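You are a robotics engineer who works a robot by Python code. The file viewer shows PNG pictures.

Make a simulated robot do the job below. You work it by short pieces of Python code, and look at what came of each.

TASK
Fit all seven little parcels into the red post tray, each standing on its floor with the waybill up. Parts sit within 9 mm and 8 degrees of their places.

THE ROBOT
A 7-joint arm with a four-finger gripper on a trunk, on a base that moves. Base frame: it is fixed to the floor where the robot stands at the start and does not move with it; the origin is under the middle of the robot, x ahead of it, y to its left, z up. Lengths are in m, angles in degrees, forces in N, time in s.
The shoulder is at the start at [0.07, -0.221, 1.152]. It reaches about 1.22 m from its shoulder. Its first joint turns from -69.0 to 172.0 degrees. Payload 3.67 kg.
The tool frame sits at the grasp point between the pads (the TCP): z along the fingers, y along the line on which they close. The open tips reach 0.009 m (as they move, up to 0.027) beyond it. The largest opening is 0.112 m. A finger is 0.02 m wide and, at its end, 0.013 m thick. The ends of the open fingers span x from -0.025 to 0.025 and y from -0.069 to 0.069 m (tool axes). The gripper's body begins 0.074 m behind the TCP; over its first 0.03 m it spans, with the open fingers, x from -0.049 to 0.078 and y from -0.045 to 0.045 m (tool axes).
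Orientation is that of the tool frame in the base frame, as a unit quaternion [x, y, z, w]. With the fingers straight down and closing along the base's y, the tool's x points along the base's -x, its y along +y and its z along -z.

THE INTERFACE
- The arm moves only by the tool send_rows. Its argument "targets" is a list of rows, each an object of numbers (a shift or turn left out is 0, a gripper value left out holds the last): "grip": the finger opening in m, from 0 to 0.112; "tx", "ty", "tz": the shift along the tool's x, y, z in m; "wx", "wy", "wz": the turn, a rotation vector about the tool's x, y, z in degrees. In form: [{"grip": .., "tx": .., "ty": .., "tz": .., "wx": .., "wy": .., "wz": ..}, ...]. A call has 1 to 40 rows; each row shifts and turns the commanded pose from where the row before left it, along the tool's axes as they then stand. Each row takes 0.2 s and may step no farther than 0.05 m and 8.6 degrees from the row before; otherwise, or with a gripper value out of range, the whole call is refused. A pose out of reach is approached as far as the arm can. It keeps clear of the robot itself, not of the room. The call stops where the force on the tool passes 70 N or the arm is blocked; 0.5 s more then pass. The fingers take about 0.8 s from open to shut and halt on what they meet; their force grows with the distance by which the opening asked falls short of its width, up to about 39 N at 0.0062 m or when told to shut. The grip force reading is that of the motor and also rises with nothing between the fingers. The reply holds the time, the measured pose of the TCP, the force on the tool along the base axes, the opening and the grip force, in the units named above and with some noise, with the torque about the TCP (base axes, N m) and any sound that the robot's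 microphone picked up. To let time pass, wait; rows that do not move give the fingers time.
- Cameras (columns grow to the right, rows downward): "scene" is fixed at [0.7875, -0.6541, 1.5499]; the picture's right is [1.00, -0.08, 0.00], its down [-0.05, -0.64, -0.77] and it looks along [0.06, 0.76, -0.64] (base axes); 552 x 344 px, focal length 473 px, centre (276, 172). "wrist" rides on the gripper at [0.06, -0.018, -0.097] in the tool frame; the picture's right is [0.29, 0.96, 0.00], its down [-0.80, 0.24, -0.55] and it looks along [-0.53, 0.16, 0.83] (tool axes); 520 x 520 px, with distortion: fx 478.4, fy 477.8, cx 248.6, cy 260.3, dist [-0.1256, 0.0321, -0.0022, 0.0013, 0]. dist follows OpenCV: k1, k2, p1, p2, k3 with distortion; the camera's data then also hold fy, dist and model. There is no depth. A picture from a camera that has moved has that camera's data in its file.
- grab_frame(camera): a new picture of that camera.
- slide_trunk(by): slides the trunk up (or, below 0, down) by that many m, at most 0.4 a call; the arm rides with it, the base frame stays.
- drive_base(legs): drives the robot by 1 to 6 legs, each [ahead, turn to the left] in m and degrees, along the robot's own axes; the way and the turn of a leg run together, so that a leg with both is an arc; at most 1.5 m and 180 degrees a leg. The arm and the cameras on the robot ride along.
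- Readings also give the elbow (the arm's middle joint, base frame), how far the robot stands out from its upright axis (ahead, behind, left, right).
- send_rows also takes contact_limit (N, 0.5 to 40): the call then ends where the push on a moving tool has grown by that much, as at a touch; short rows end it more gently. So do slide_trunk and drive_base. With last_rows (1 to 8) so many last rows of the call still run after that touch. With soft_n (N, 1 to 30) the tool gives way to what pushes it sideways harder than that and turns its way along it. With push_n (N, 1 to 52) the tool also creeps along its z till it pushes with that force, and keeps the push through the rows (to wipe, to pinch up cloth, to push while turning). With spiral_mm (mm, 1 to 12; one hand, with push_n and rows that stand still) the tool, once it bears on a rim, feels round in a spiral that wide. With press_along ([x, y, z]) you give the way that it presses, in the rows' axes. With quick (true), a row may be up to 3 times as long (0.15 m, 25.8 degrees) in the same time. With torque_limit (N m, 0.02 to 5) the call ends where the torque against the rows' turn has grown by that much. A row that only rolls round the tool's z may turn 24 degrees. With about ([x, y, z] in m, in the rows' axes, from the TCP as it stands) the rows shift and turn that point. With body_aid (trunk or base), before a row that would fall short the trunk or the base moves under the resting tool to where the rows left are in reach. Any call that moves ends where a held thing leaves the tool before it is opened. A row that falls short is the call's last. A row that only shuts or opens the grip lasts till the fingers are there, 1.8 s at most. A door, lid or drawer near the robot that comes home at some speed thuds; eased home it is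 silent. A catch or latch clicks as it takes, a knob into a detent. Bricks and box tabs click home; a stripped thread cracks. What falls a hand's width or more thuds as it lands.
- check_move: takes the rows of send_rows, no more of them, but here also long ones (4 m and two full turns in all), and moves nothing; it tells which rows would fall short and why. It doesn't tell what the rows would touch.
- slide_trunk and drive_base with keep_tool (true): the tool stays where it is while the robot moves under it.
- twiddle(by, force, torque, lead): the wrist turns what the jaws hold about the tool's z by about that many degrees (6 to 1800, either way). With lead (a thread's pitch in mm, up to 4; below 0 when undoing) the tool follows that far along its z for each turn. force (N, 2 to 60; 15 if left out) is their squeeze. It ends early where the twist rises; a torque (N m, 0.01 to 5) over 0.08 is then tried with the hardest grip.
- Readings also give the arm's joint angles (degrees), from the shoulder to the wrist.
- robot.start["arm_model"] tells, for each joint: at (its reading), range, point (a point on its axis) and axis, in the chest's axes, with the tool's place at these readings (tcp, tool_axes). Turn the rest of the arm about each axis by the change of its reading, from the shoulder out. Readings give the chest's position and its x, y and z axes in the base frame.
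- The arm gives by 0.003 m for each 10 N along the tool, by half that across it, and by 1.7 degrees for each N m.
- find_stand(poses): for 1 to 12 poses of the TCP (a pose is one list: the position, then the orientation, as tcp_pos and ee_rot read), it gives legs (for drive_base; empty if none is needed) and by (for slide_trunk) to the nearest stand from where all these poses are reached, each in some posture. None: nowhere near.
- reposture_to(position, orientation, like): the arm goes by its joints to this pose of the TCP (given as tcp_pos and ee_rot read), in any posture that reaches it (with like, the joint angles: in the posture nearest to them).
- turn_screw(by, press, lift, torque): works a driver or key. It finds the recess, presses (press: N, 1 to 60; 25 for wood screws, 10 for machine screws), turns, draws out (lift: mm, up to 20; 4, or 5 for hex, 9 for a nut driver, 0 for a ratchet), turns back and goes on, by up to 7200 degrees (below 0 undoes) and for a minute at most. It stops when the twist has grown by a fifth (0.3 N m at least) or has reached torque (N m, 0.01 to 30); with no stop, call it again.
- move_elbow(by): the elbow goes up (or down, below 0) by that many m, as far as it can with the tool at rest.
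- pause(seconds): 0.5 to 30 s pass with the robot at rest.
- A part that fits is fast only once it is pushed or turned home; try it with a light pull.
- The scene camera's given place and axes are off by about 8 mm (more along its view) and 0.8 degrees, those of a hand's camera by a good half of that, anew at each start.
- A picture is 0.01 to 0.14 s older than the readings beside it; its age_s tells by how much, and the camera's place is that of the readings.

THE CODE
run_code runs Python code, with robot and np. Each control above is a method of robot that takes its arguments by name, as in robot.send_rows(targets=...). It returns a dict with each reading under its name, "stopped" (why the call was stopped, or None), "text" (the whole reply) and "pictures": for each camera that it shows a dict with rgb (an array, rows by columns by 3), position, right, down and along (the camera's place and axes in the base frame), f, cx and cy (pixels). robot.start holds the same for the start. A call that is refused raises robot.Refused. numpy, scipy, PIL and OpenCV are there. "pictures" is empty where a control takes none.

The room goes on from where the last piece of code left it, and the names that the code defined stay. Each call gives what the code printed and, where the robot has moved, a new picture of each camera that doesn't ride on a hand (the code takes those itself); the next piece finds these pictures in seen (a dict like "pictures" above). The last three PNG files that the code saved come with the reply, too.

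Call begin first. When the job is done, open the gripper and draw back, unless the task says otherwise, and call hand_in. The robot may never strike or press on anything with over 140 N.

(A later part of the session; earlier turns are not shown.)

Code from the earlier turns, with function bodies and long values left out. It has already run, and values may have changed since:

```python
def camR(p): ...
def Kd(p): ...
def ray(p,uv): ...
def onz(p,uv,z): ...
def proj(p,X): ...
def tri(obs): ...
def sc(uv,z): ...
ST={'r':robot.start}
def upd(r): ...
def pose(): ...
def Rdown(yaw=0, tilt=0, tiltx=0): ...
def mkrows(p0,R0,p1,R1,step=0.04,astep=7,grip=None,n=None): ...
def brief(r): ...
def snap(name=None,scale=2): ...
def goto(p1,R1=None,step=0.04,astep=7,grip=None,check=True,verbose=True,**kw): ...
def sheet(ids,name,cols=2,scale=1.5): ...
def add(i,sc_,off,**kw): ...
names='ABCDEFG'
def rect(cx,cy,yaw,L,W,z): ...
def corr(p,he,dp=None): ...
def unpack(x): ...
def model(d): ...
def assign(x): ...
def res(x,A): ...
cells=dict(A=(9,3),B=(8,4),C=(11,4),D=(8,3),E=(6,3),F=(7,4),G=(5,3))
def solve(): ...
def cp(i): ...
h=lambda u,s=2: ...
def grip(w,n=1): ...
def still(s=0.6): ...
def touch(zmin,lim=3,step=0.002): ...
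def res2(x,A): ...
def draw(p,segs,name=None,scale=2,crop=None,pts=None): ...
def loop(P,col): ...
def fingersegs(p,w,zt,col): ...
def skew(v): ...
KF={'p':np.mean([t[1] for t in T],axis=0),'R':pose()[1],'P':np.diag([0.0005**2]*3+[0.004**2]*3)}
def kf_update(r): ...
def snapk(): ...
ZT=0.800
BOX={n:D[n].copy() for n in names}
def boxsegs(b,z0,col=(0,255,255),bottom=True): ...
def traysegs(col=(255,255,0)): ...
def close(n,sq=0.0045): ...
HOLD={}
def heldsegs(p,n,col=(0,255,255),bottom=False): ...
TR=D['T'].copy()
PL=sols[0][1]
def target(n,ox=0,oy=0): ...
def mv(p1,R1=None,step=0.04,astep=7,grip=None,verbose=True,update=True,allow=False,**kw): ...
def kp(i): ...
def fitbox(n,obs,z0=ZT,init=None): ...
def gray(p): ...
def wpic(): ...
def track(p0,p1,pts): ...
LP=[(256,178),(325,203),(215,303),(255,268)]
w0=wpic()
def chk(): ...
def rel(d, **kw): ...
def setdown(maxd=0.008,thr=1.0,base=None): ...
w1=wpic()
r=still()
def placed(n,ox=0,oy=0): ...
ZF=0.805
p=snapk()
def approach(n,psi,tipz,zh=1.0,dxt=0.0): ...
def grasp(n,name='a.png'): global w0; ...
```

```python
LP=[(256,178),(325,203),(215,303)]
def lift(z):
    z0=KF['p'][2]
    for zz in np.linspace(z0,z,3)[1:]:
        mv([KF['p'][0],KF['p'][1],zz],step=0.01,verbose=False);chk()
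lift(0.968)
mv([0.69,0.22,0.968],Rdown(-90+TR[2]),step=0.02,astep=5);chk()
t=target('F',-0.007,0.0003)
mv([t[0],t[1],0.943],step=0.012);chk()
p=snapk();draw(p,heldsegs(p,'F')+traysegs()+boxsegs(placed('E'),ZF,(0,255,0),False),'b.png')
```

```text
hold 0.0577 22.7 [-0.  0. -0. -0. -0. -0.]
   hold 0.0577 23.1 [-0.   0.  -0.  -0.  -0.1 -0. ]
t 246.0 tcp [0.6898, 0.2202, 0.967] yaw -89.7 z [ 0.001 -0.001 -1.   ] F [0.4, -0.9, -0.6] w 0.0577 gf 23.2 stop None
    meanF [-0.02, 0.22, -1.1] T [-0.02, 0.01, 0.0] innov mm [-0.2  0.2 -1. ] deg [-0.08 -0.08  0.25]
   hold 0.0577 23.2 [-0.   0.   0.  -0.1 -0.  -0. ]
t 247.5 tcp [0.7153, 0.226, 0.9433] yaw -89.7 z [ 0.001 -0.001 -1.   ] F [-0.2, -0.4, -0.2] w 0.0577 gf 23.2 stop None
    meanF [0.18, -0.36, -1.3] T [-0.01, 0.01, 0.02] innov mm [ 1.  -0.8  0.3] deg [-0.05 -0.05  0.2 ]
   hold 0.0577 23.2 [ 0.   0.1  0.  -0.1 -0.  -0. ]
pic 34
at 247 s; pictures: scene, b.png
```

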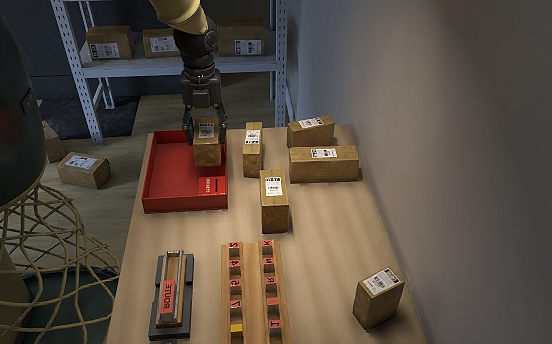

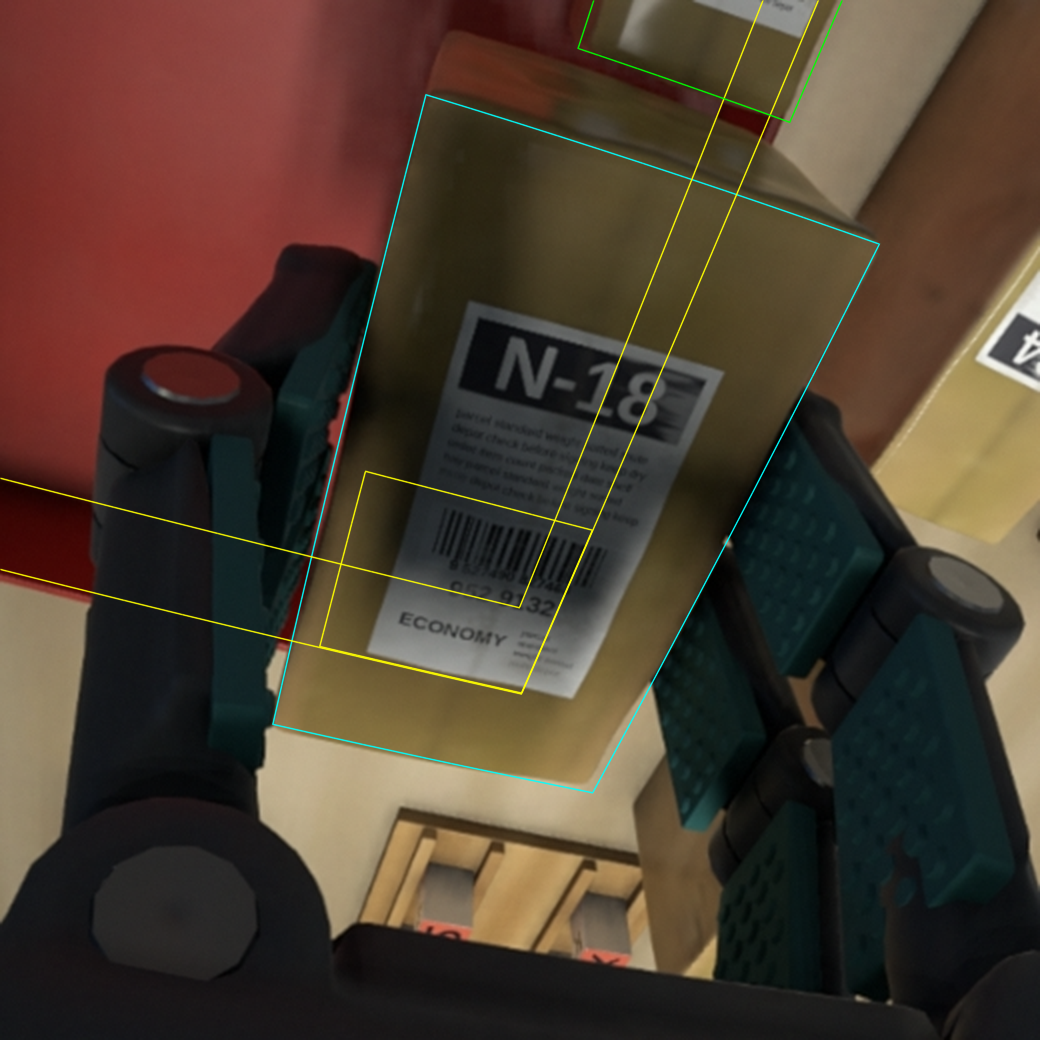

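```python
t=target('F',-0.007,0.0005)
mv([t[0],t[1],0.925],step=0.003,contact_limit=2.5)
p=snapk();draw(p,heldsegs(p,'F')+traysegs()+boxsegs(placed('E'),ZF,(0,255,0),False),'a.png')
mv([t[0],t[1],0.878],step=0.003,contact_limit=2.5)
chk()
t=target('F',0.0,0.0005)
mv([t[0],t[1],0.878],step=0.001,contact_limit=2.5,allow=True)
p=snapk();draw(p,heldsegs(p,'F')+traysegs()+boxsegs(placed('E'),ZF,(0,255,0),False),'b.png')
```

```text
t 249.3 tcp [0.7146, 0.2269, 0.9387] yaw -89.7 z [ 0.001 -0.001 -1.   ] F [0.9, 0.1, -1.7] w 0.0577 gf 23.0 stop stopped in row 4: the force on the tool changed by as much as was asked; the commanded pose now lies on the row's line, as far along as the tool got
    meanF [-0.21, -0.08, -1.22] T [-0.02, 0.01, 0.03]
t: 248.8
tcp_pos: [0.7145, 0.2271, 0.9386]
ee_rot: [0.705, 0.709, 0.0, 0.001]
contact_force: [-0.4, -0.4, -1.4]
ft_torque: [0.0, -0.01, -0.02]
gripper_width: 0.0577
grasp_force: 23.1
joint angles: [147.3, -3.9, 26.9, 123.7, -25.2, -27.4, 137.5]
elbow: [0.5325, 0.0542, 1.5685]
joints allow a turn about the tool's z of: [60.0, -350.0]
trunk travel left (down, up): [-0.6, 0.24]
robot x, y, heading: [0.1539, 0.2238, 0.1]
stands out: [0.627, 0.28, 0.3, 0.3]
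chest position: [0.1568, 0.2213, 1.1516]
chest axes: [[1.0, 0.0037, -0.0001], [-0.0037, 1.0, 0.0001], [0.0001, -0.0001, 1.0]]
stopped in row 4: the force on the tool changed by as much as was asked; the commanded pose now lies on the row's line, as far along as the tool got
Traceback (most recent call last):
  File "code33", line 3, in <module>
    mv([t[0],t[1],0.925],step=0.003,contact_limit=2.5)
    ~~^^^^^^^^^^^^^^^^^^^^^^^^^^^^^^^^^^^^^^^^^^^^^^^^
  File "code21", line 31, in mv
    if stop and not allow: print(r['text']);raise RuntimeError('STOP '+stop)
                                            ^^^^^^^^^^^^^^^^^^^^^^^^^^^^^^^^
RuntimeError: STOP stopped in row 4: the force on the tool changed by as much as was asked; the commanded pose now lies on the row's line, as far along as the tool got
at 249 s; pictures: scene
```

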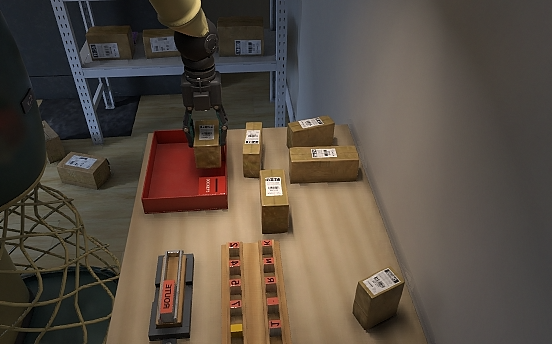

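```python
for z in (0.936,0.933,0.930,0.927):
    r=mv([t[0],t[1],z],step=0.0015,verbose=False);print(z,r['tcp_pos'],r['mean force'],r['ft_torque'])
    if r['mean force'][2]>0.5:break
chk()
p=snapk();draw(p,heldsegs(p,'F')+traysegs()+boxsegs(placed('E'),ZF,(0,255,0),False),'a.png')
```

```text
0.936 [0.7135, 0.2281, 0.9355] [-0.23, -0.01, -0.99] [0.02, 0.0, 0.01]
0.933 [0.7133, 0.2279, 0.9319] [-0.47, 0.06, -1.21] [0.0, 0.04, 0.0]
0.93 [0.7148, 0.2272, 0.928] [0.3, 0.11, -1.36] [0.0, -0.03, -0.04]
0.927 [0.7138, 0.2271, 0.9255] [-0.08, -0.16, -1.27] [0.02, -0.02, 0.03]
   hold 0.0577 23.2 [ 0.   0.1 -0.  -0.1 -0.   0. ]
pic 35
at 255 s; pictures: scene, a.png
```

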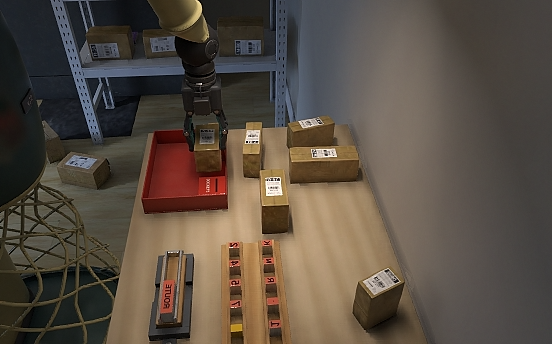

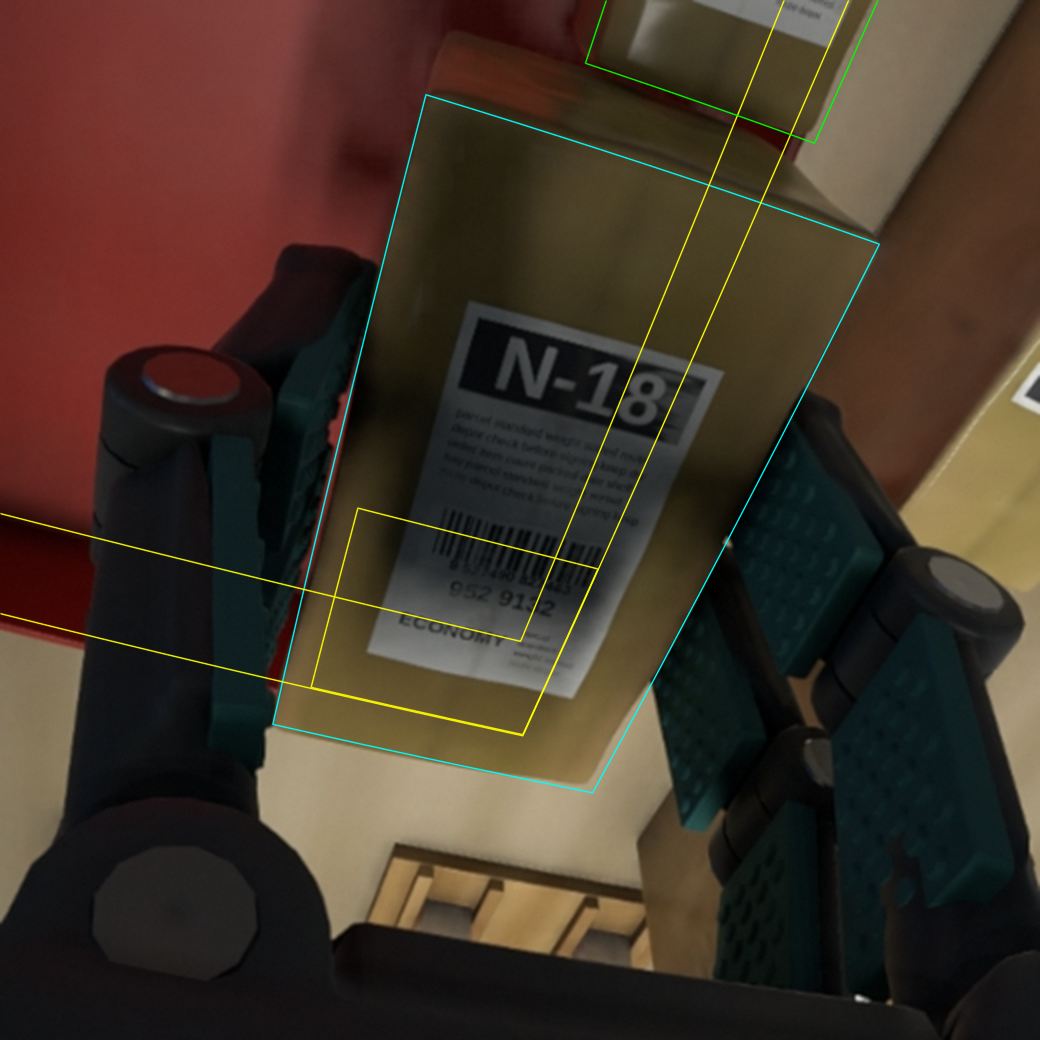

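```python
def descend(xy,z,wt,step=0.002,lim=3.5):
    for k in range(4):
        r=mv([xy[0],xy[1],z],step=step,contact_limit=lim,allow=True)
        if not r['stopped']: return True
        if 'left the tool' in r['stopped']: raise RuntimeError('lost')
        # confirm with a 1 mm step
        r=rel(np.array([0,0,-0.001]));f=np.array(r['mean force'])+[0,0,wt];print('   confirm',f,r['ft_torque'])
        if np.linalg.norm(f)>1.5:
            rel(np.array([0,0,0.002]));raise RuntimeError('contact at z %.4f'%KF['p'][2])
    raise RuntimeError('many stops')
descend(t,0.878,1.2);chk()
t=target('F',-0.0005,0.0005)
mv([t[0],t[1],0.878],step=0.001,contact_limit=3.5,allow=True)
def snug(dirn,wt,back=0.0007,n=6):
    d=np.array(dirn,float)*0.0007
    for k in range(n):
        r=rel(d);f=np.array(r['mean force']);print('  snug',np.round(KF['p'],4),f)
        if -f@np.array(dirn)>1.0:
            rel(-np.array(dirn,float)*back);return True
    return False
print(snug([1,0,0],1.2))
p=snapk();draw(p,heldsegs(p,'F')+traysegs()+boxsegs(placed('E'),ZF,(0,255,0),False),'b.png')
```

```text
t 260.6 tcp [0.7136, 0.2285, 0.8759] yaw -89.7 z [ 0.001 -0.001 -1.   ] F [-0.7, -1.8, -0.8] w 0.0577 gf 22.9 stop None
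    meanF [0.17, -0.82, -1.0] T [-0.01, -0.01, -0.02] innov mm [-0.7  1.5 -2.1] deg [-0.04 -0.04  0.16]
   hold 0.0577 22.9 [ 0.   0.1 -0.  -0.1 -0.1  0. ]
t 262.8 tcp [0.7217, 0.2266, 0.8775] yaw -89.7 z [ 0.001 -0.001 -1.   ] F [0.3, 0.2, -0.9] w 0.0577 gf 22.8 stop None
    meanF [-0.37, 0.0, -1.12] T [0.0, 0.01, -0.01] innov mm [ 0.9 -0.4 -0.5] deg [-0.04 -0.04  0.14]
  snug [0.7217 0.2269 0.8778] [-1.27 -0.21 -1.35]
True
pic 36
at 266 s; pictures: scene, b.png
```

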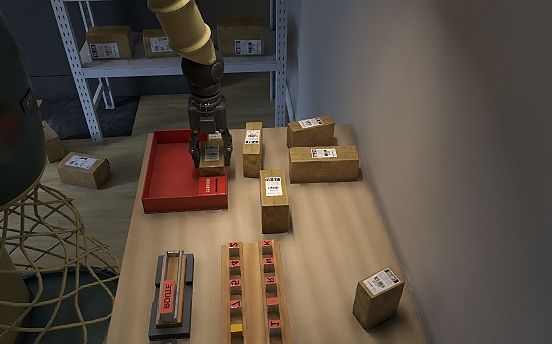

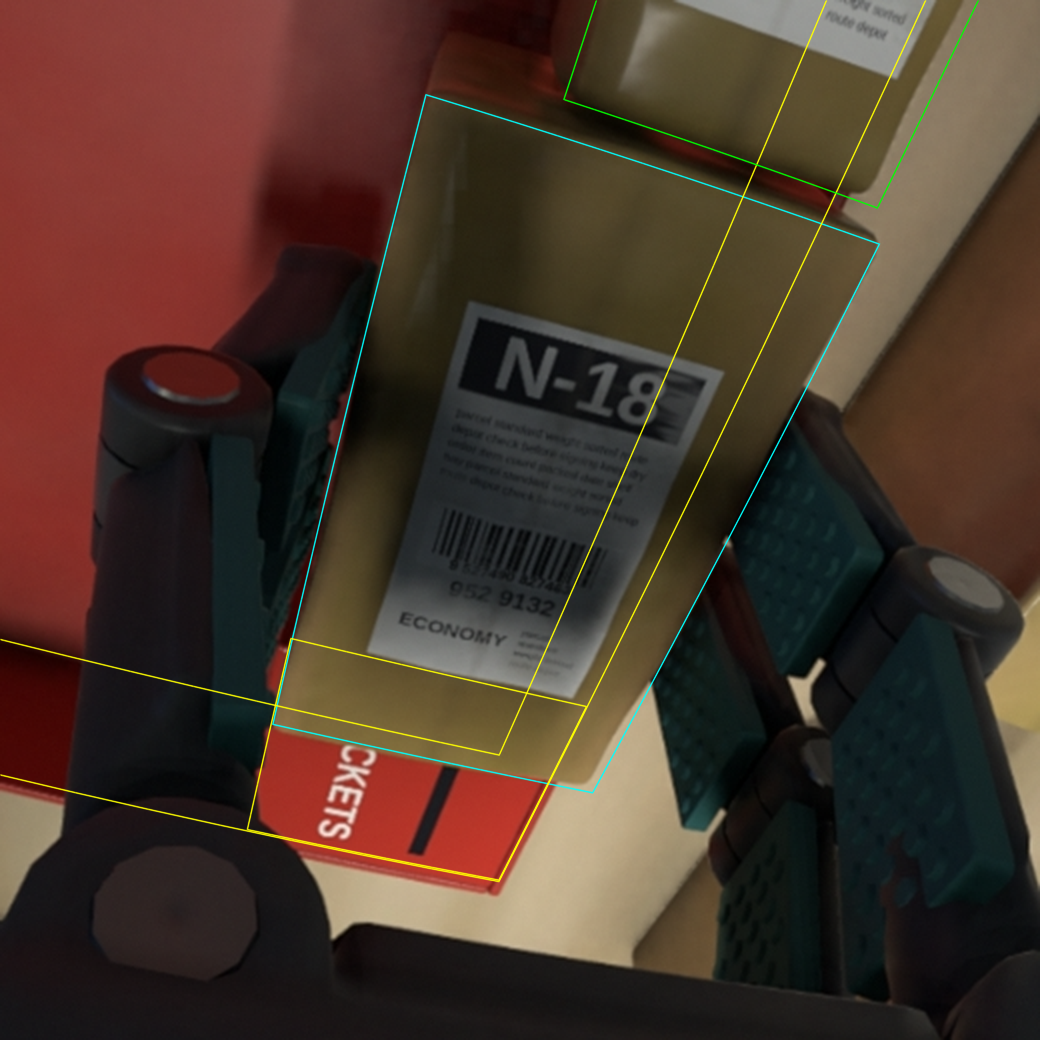

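```python
print(snug([0,-1,0],1.2,back=0.0006,n=4))
print(setdown(thr=0.6))
def release(n,zup=1.0):
    w=ST['r']['gripper_width']
    rel(np.array([0,0,0.0004]))
    grip(w+0.0035,2);grip(w+0.010,2);r=still();print('open',r['gripper_width'],r['mean force'])
    mv(KF['p']+[0,0,0.03],step=0.005,verbose=False)
    mv([KF['p'][0],KF['p'][1],zup],step=0.03,grip=0.09,verbose=False)
release('F')
DONE=['E','F']
def overview(name='a.png',P=[0.66,0.25,1.03],R=None):
    mv(P,R if R is not None else Rdown(-90,10),grip=0.112,verbose=False)
    p=snapk();draw(p,sum([boxsegs(placed(n),ZF,(0,255,0),False) for n in DONE],[])+traysegs(),name)
overview()
```

```text
snug [0.721  0.2262 0.8778] [-0.04  0.   -1.21]
  snug [0.721  0.2255 0.8778] [ 0.03  0.   -1.13]
  snug [0.721  0.2248 0.8778] [-0.35 -0.02 -1.25]
  snug [0.721  0.2241 0.8778] [-0.06 -0.01 -1.11]
False
   0.8768 [0.7216, 0.2244, 0.8772] [0.16, 0.12, -1.17]
   0.8758 [0.7225, 0.2248, 0.875] [0.07, 0.11, -1.35]
   0.8748 [0.7203, 0.2235, 0.8761] [-0.15, -0.39, -0.01]
   0.8738 [0.7203, 0.2235, 0.8759] [-0.61, -0.2, 2.92]
True
open 0.0674 [-0.11, -0.02, 0.09]
pic 37
at 286 s; pictures: scene, a.png
```

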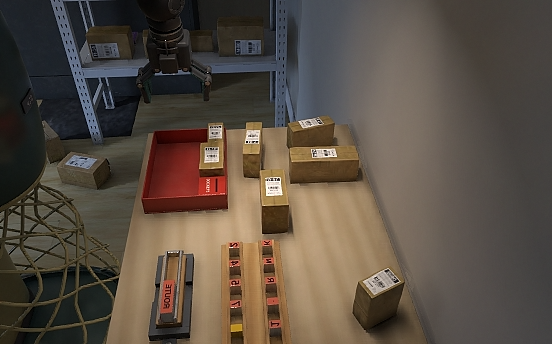

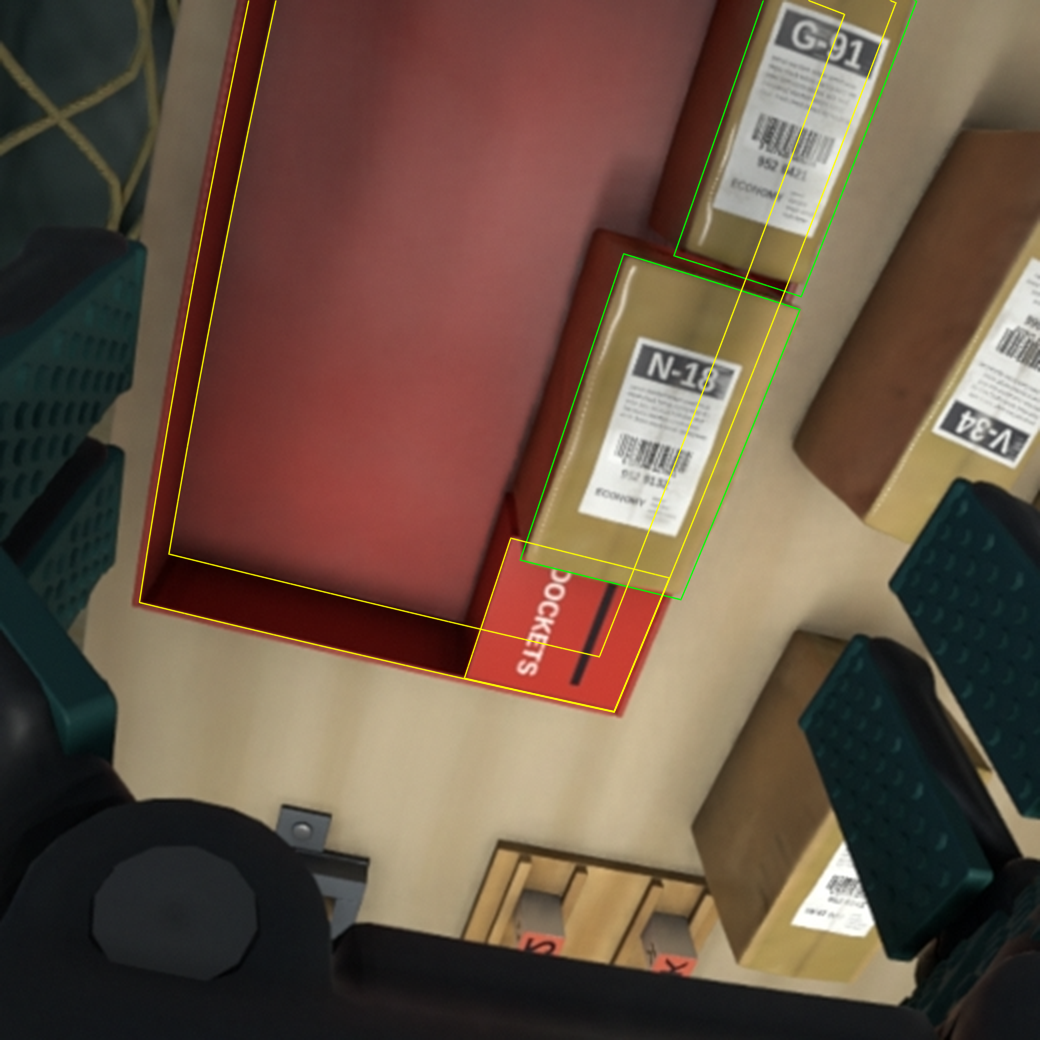

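```python
approach('A',BOX['A'][2]-180,0.044)
```

```text
pic 38
t 293.8 tcp [0.8211, 0.2826, 0.8696] yaw -96.3 z [ 0.003  0.003 -1.   ] F [-0.5, 0.5, 0.3] w 0.0671 gf 0.0 stop None
    meanF [-0.43, -0.27, -0.23] T [0.0, 0.0, 0.0] innov mm [ 0.1  1.2 -1.4] deg [ 0.13 -0.14 -0.06]
pic 39
at 294 s; pictures: scene, a.png, b.png
```

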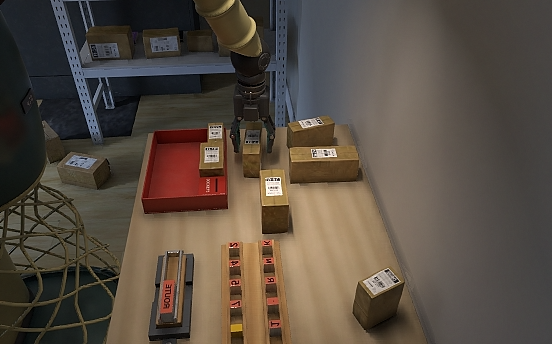

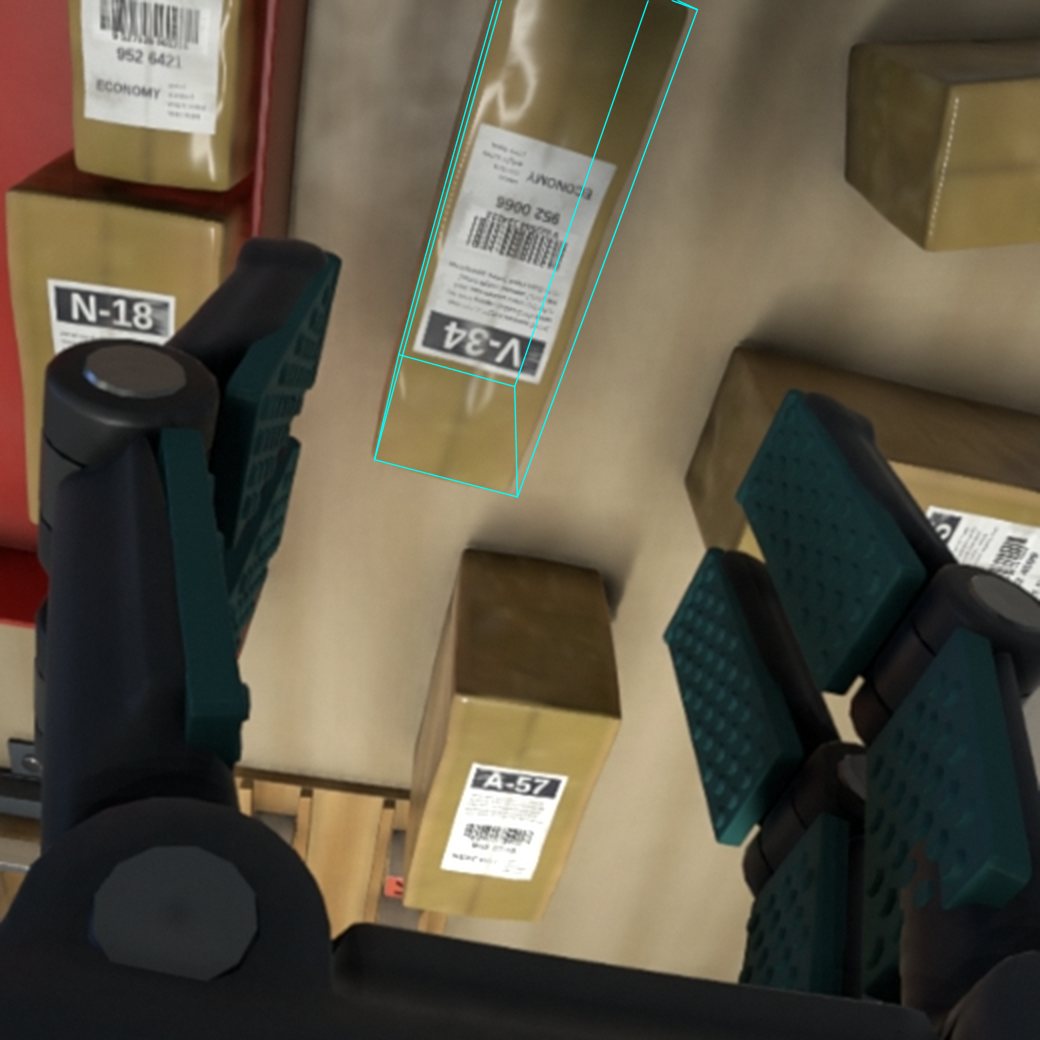

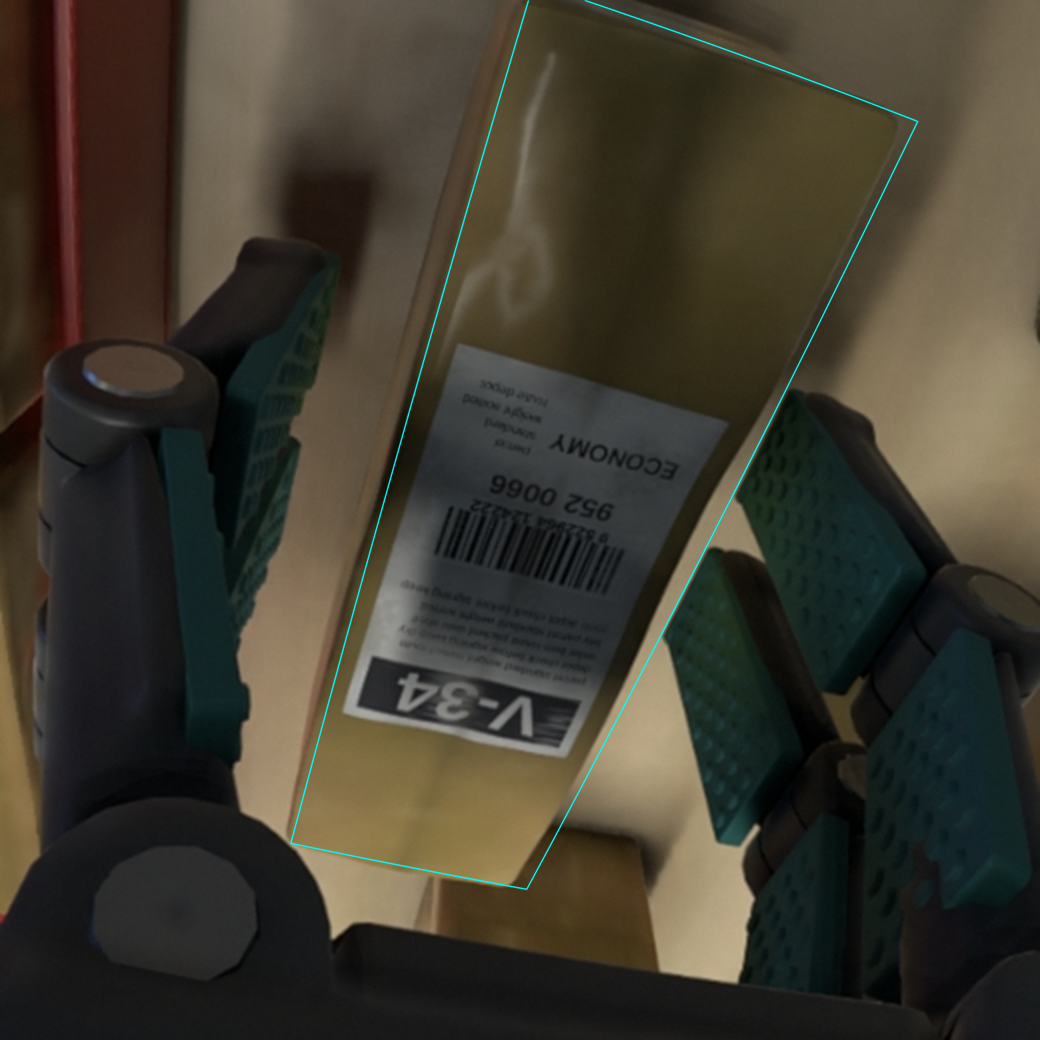

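```python
LP=[(215,348),(265,358),(300,228)]
rel(KF['R'].apply([0,-0.0007,0]))
grasp('A')
```

```text
closed 0.0425 22.7 [-0.6, 1.1, 0.0]
0.0425 22.8 [-0.05, 0.1, -1.25] [0.01, 0.02, 0.02] [ 0. -0. -0.  0.  0.  0.]
pic 40
at 302 s; pictures: scene, a.png
```

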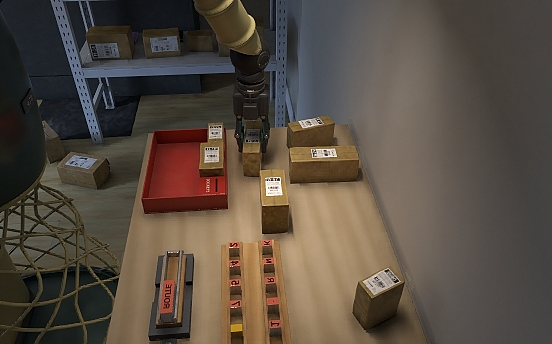

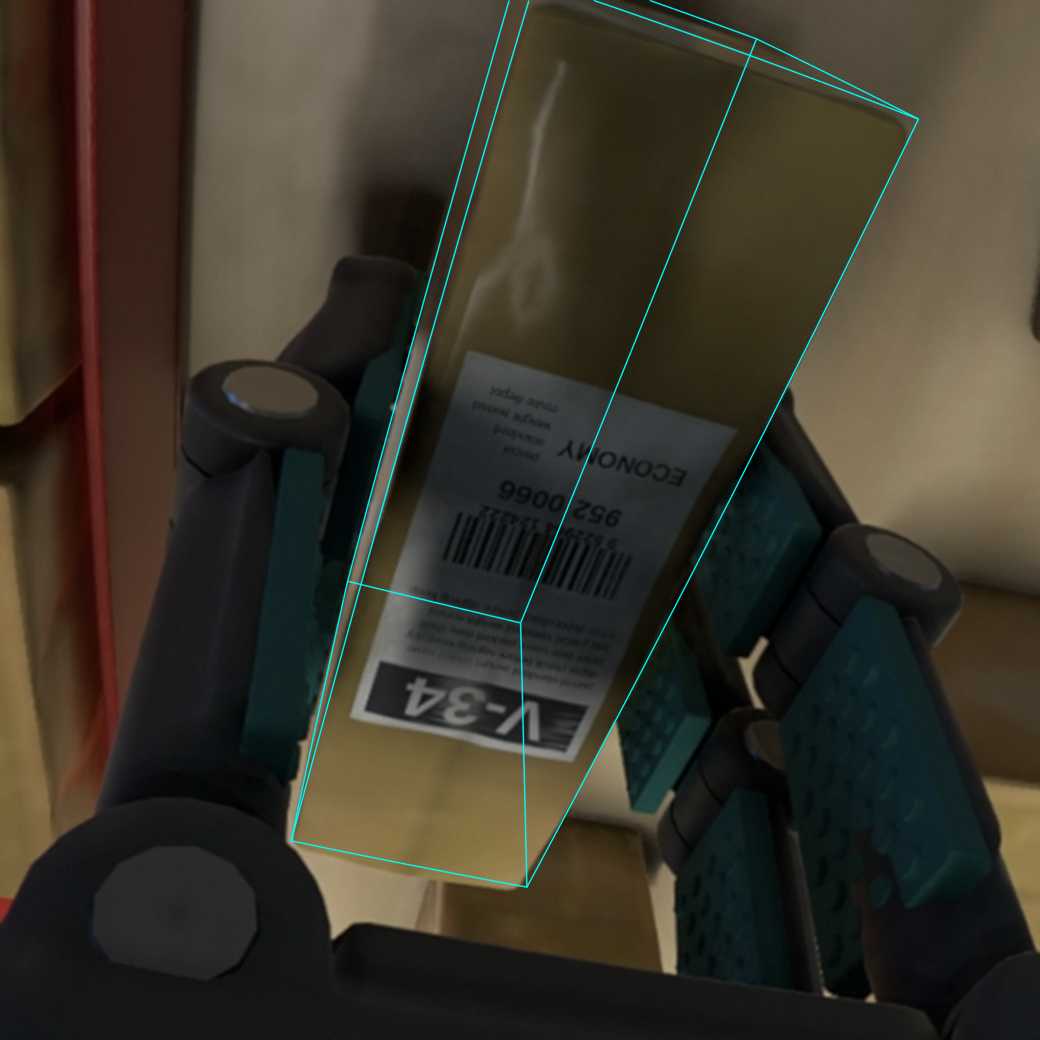

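```python
HOLD['A'][0]=-0.0008
lift(0.962)
mv([0.65,0.28,0.962],Rdown(TR[2]),step=0.02,astep=5);chk()
t=target('A',-0.0003,-0.008)
mv([t[0],t[1],0.945],step=0.01);chk()
def ctx(): return traysegs()+sum([boxsegs(placed(n),ZF,(0,255,0),False) for n in DONE],[])
p=snapk();draw(p,heldsegs(p,'A',bottom=True)+ctx(),'b.png')
print(ST['r']['joint angles'])
```

```text
hold 0.0425 22.6 [-0. -0. -0.  0.  0.  0.]
   hold 0.0425 23.0 [-0. -0. -0.  0.  0.  0.]
t 311.3 tcp [0.65, 0.28, 0.9618] yaw 0.1 z [-0.002 -0.004 -1.   ] F [0.7, -0.4, -2.2] w 0.0425 gf 22.8 stop None
    meanF [0.26, 0.1, -1.37] T [0.03, -0.02, 0.01] innov mm [ 0.   0.  -0.2] deg [-0.23  0.11  0.05]
   hold 0.0425 22.8 [-0.1  0.2 -0.   0.1  0.1  0. ]
t 313.8 tcp [0.6384, 0.338, 0.9451] yaw -0.0 z [-0.002 -0.002 -1.   ] F [-0.7, -0.1, -1.1] w 0.0425 gf 23.1 stop None
    meanF [0.04, -0.11, -1.26] T [0.04, 0.0, -0.02] innov mm [ 0.  -0.4  0.1] deg [-0.08  0.1  -0.08]
   hold 0.0425 23.1 [-0.1  0.2 -0.  -0.   0.   0. ]
pic 41
[139.5, -0.1, 47.9, 124.4, -51.6, -38.0, 85.1]
at 314 s; pictures: scene, b.png
```

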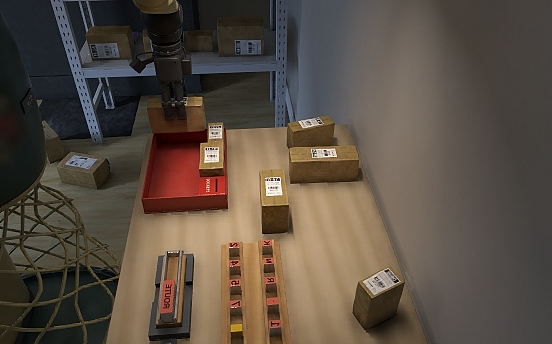

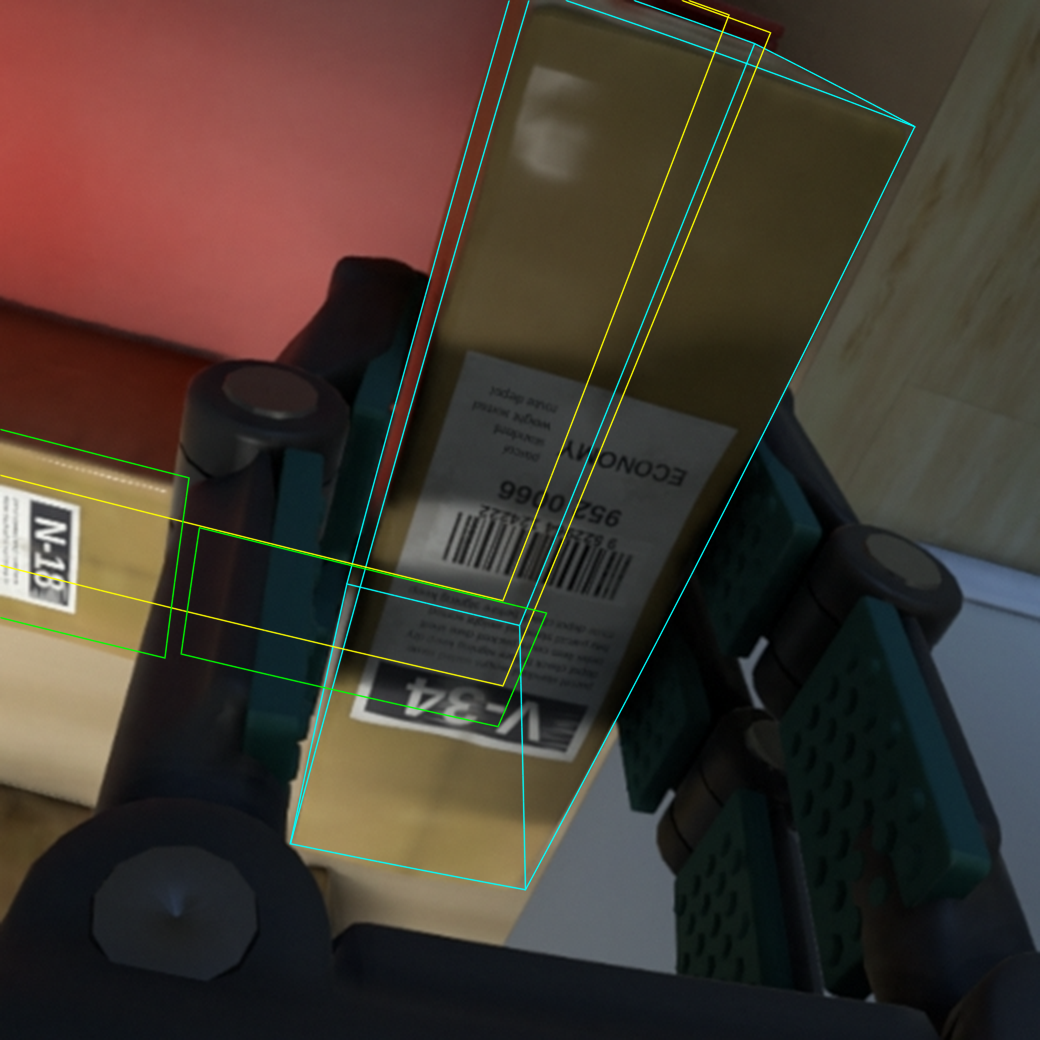

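```python
descend(t,0.926,1.25);chk()
descend(t,0.908,1.25);chk()
p=snapk();draw(p,heldsegs(p,'A',bottom=False)+ctx(),'a.png')
descend(t,0.880,1.25,step=0.003);chk()
t=target('A',-0.0003,-0.0008)
mv([t[0],t[1],0.880],step=0.001,contact_limit=3.5,allow=True)
print(snug([0,1,0],1.2))
p=snapk();draw(p,heldsegs(p,'A')+ctx(),'b.png')
```

```text
t 316.6 tcp [0.6395, 0.3395, 0.9261] yaw -0.0 z [-0.002 -0.002 -1.   ] F [0.8, -0.5, -1.0] w 0.0425 gf 22.5 stop None
    meanF [-0.39, -0.11, -1.36] T [0.0, 0.01, -0.01] innov mm [1.1 1.1 0.1] deg [-0.07  0.08 -0.07]
   hold 0.0425 22.5 [-0.1  0.1 -0.   0.   0.1  0. ]
t 319.4 tcp [0.6394, 0.3382, 0.9082] yaw -0.0 z [-0.002 -0.002 -1.   ] F [0.5, 0.2, -1.1] w 0.0425 gf 23.4 stop None
    meanF [-0.16, -0.08, -1.08] T [-0.01, 0.01, 0.03] innov mm [ 1.  -0.2  0.2] deg [-0.06  0.07 -0.05]
   hold 0.0425 23.4 [-0.1  0.1 -0.   0.   0.1  0. ]
pic 42
t 322.3 tcp [0.6388, 0.3392, 0.8803] yaw -0.0 z [-0.002 -0.002 -1.   ] F [0.0, 0.4, -0.9] w 0.0425 gf 22.2 stop None
    meanF [0.1, -0.45, -1.17] T [0.0, 0.01, 0.0] innov mm [0.4 0.8 0.3] deg [-0.05  0.07 -0.04]
   hold 0.0425 22.2 [-0.1  0.1 -0.1  0.1  0.1  0. ]
t 324.8 tcp [0.6393, 0.3465, 0.8805] yaw -0.0 z [-0.002 -0.002 -1.   ] F [-0.3, 0.5, -0.6] w 0.0425 gf 23.2 stop None
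    meanF [-0.02, 0.45, -1.15] T [0.01, -0.01, 0.01] innov mm [0.9 0.9 0.5] deg [-0.05  0.06 -0.04]
  snug [0.6385 0.3465 0.8801] [-0.14  0.03 -1.53]
  snug [0.6385 0.3472 0.8801] [-0.09  0.25 -1.4 ]
  snug [0.6385 0.3479 0.8801] [ 0.13 -0.39 -1.19]
  snug [0.6385 0.3486 0.8801] [-0.61 -2.29 -1.71]
True
pic 43
at 332 s; pictures: scene, a.png, b.png
```

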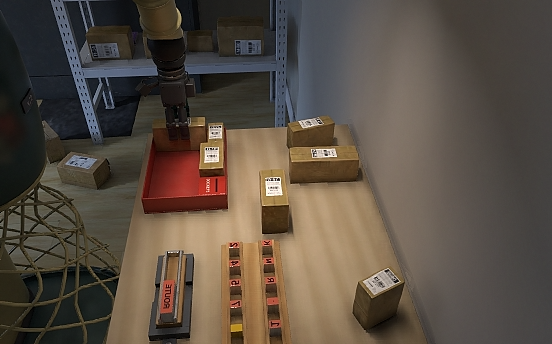

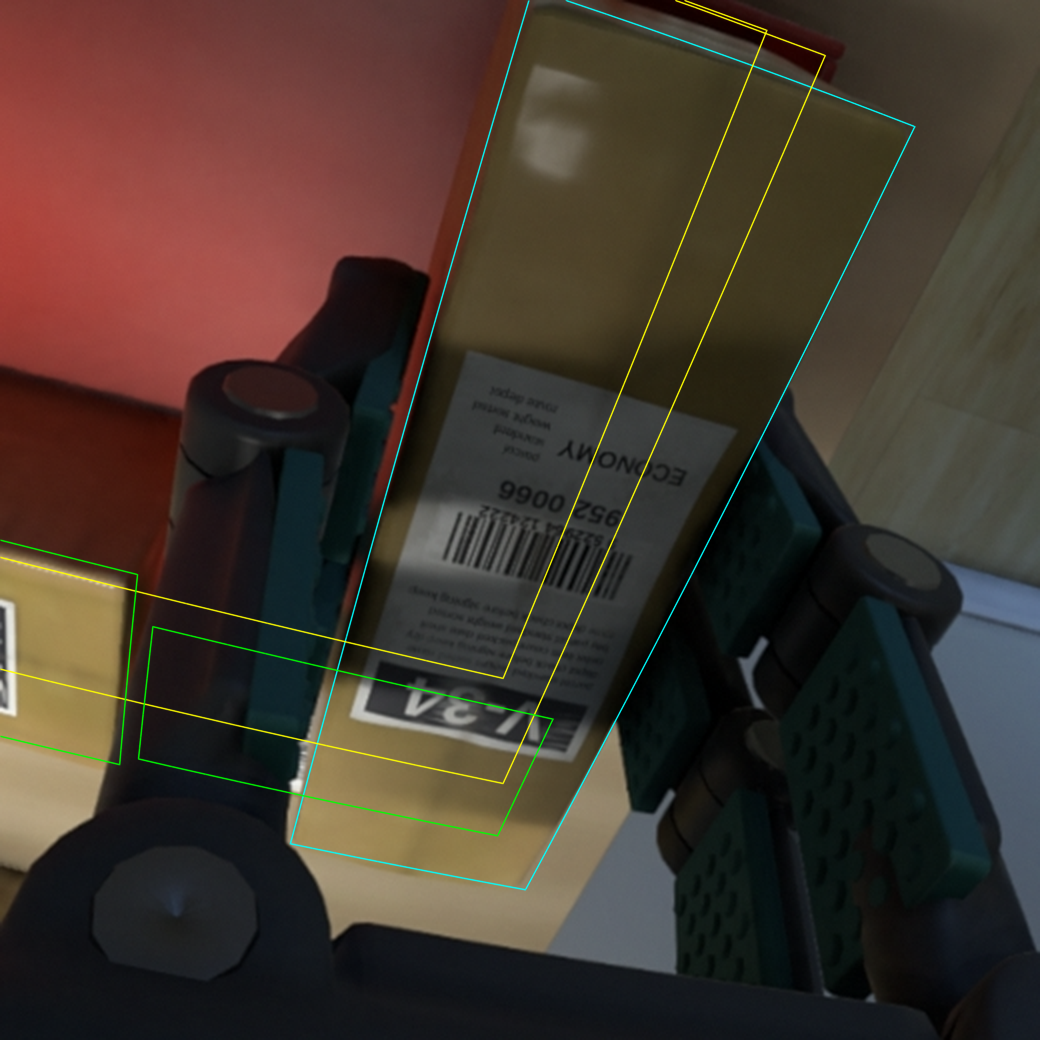

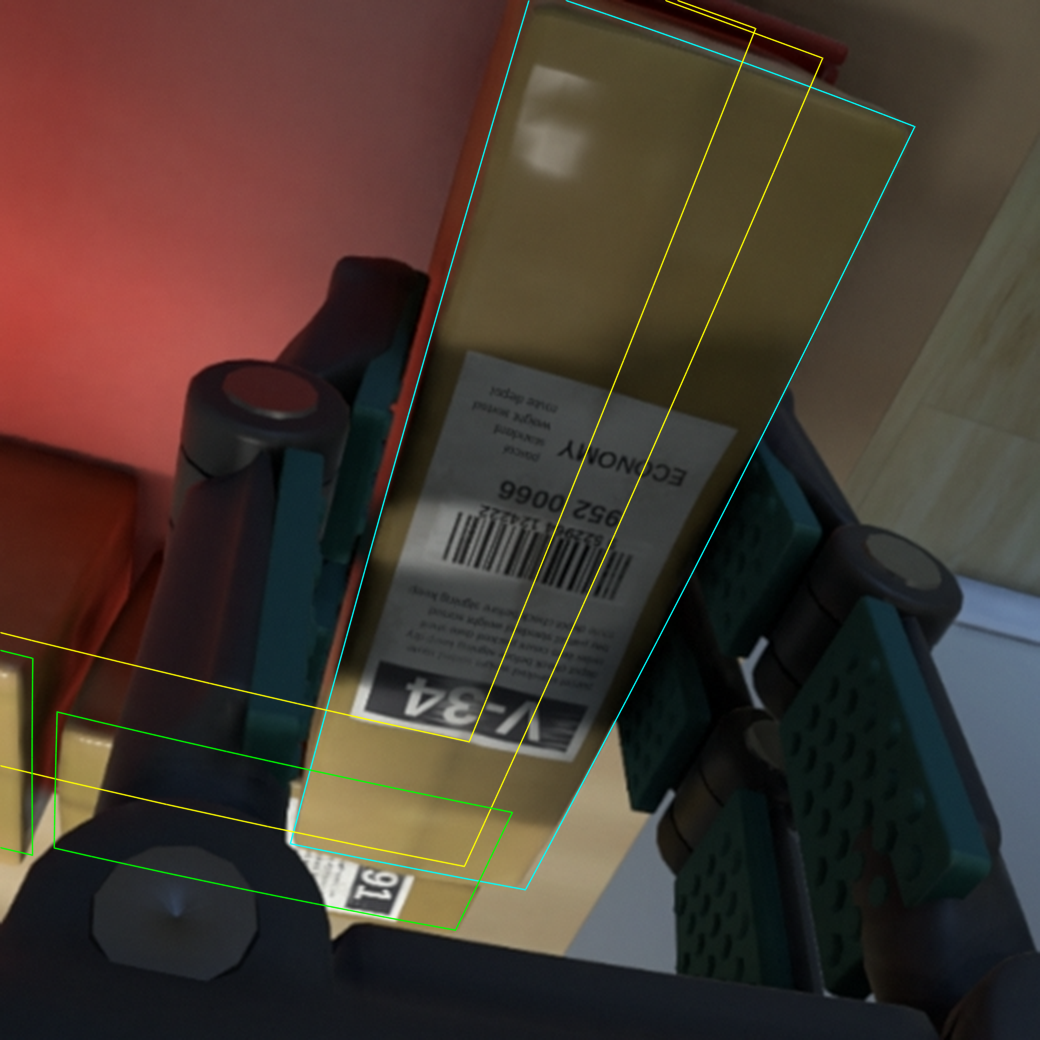

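```python
ok=setdown(thr=0.6);print(ok)
assert ok
release('A');DONE.append('A')
overview('c.png',[0.63,0.25,1.04],Rdown(0,10))
approach('D',BOX['D'][2],0.044)
```

```text
0.8791 [0.6384, 0.3476, 0.8797] [-0.19, 0.11, -1.67]
   0.8781 [0.639, 0.3479, 0.8793] [0.11, 0.12, -1.41]
   0.8771 [0.6399, 0.347, 0.8765] [0.02, -0.49, -1.38]
   0.8761 [0.6396, 0.3477, 0.8765] [0.24, -0.9, -0.07]
   0.8751 [0.6396, 0.3476, 0.8764] [-0.11, -0.4, 3.06]
True
open 0.0519 [0.26, 0.08, -0.21]
pic 44
pic 45
t 357.5 tcp [0.9747, 0.3373, 0.871] yaw 15.4 z [-0.003  0.004 -1.   ] F [0.6, -0.3, 0.6] w 0.0675 gf 0.1 stop None
    meanF [-0.32, 0.22, 0.4] T [0.03, 0.02, -0.02] innov mm [ 0.4 -0.  -0. ] deg [0.17 0.14 0.18]
pic 46
at 357 s; pictures: scene, c.png, a.png, b.png
```

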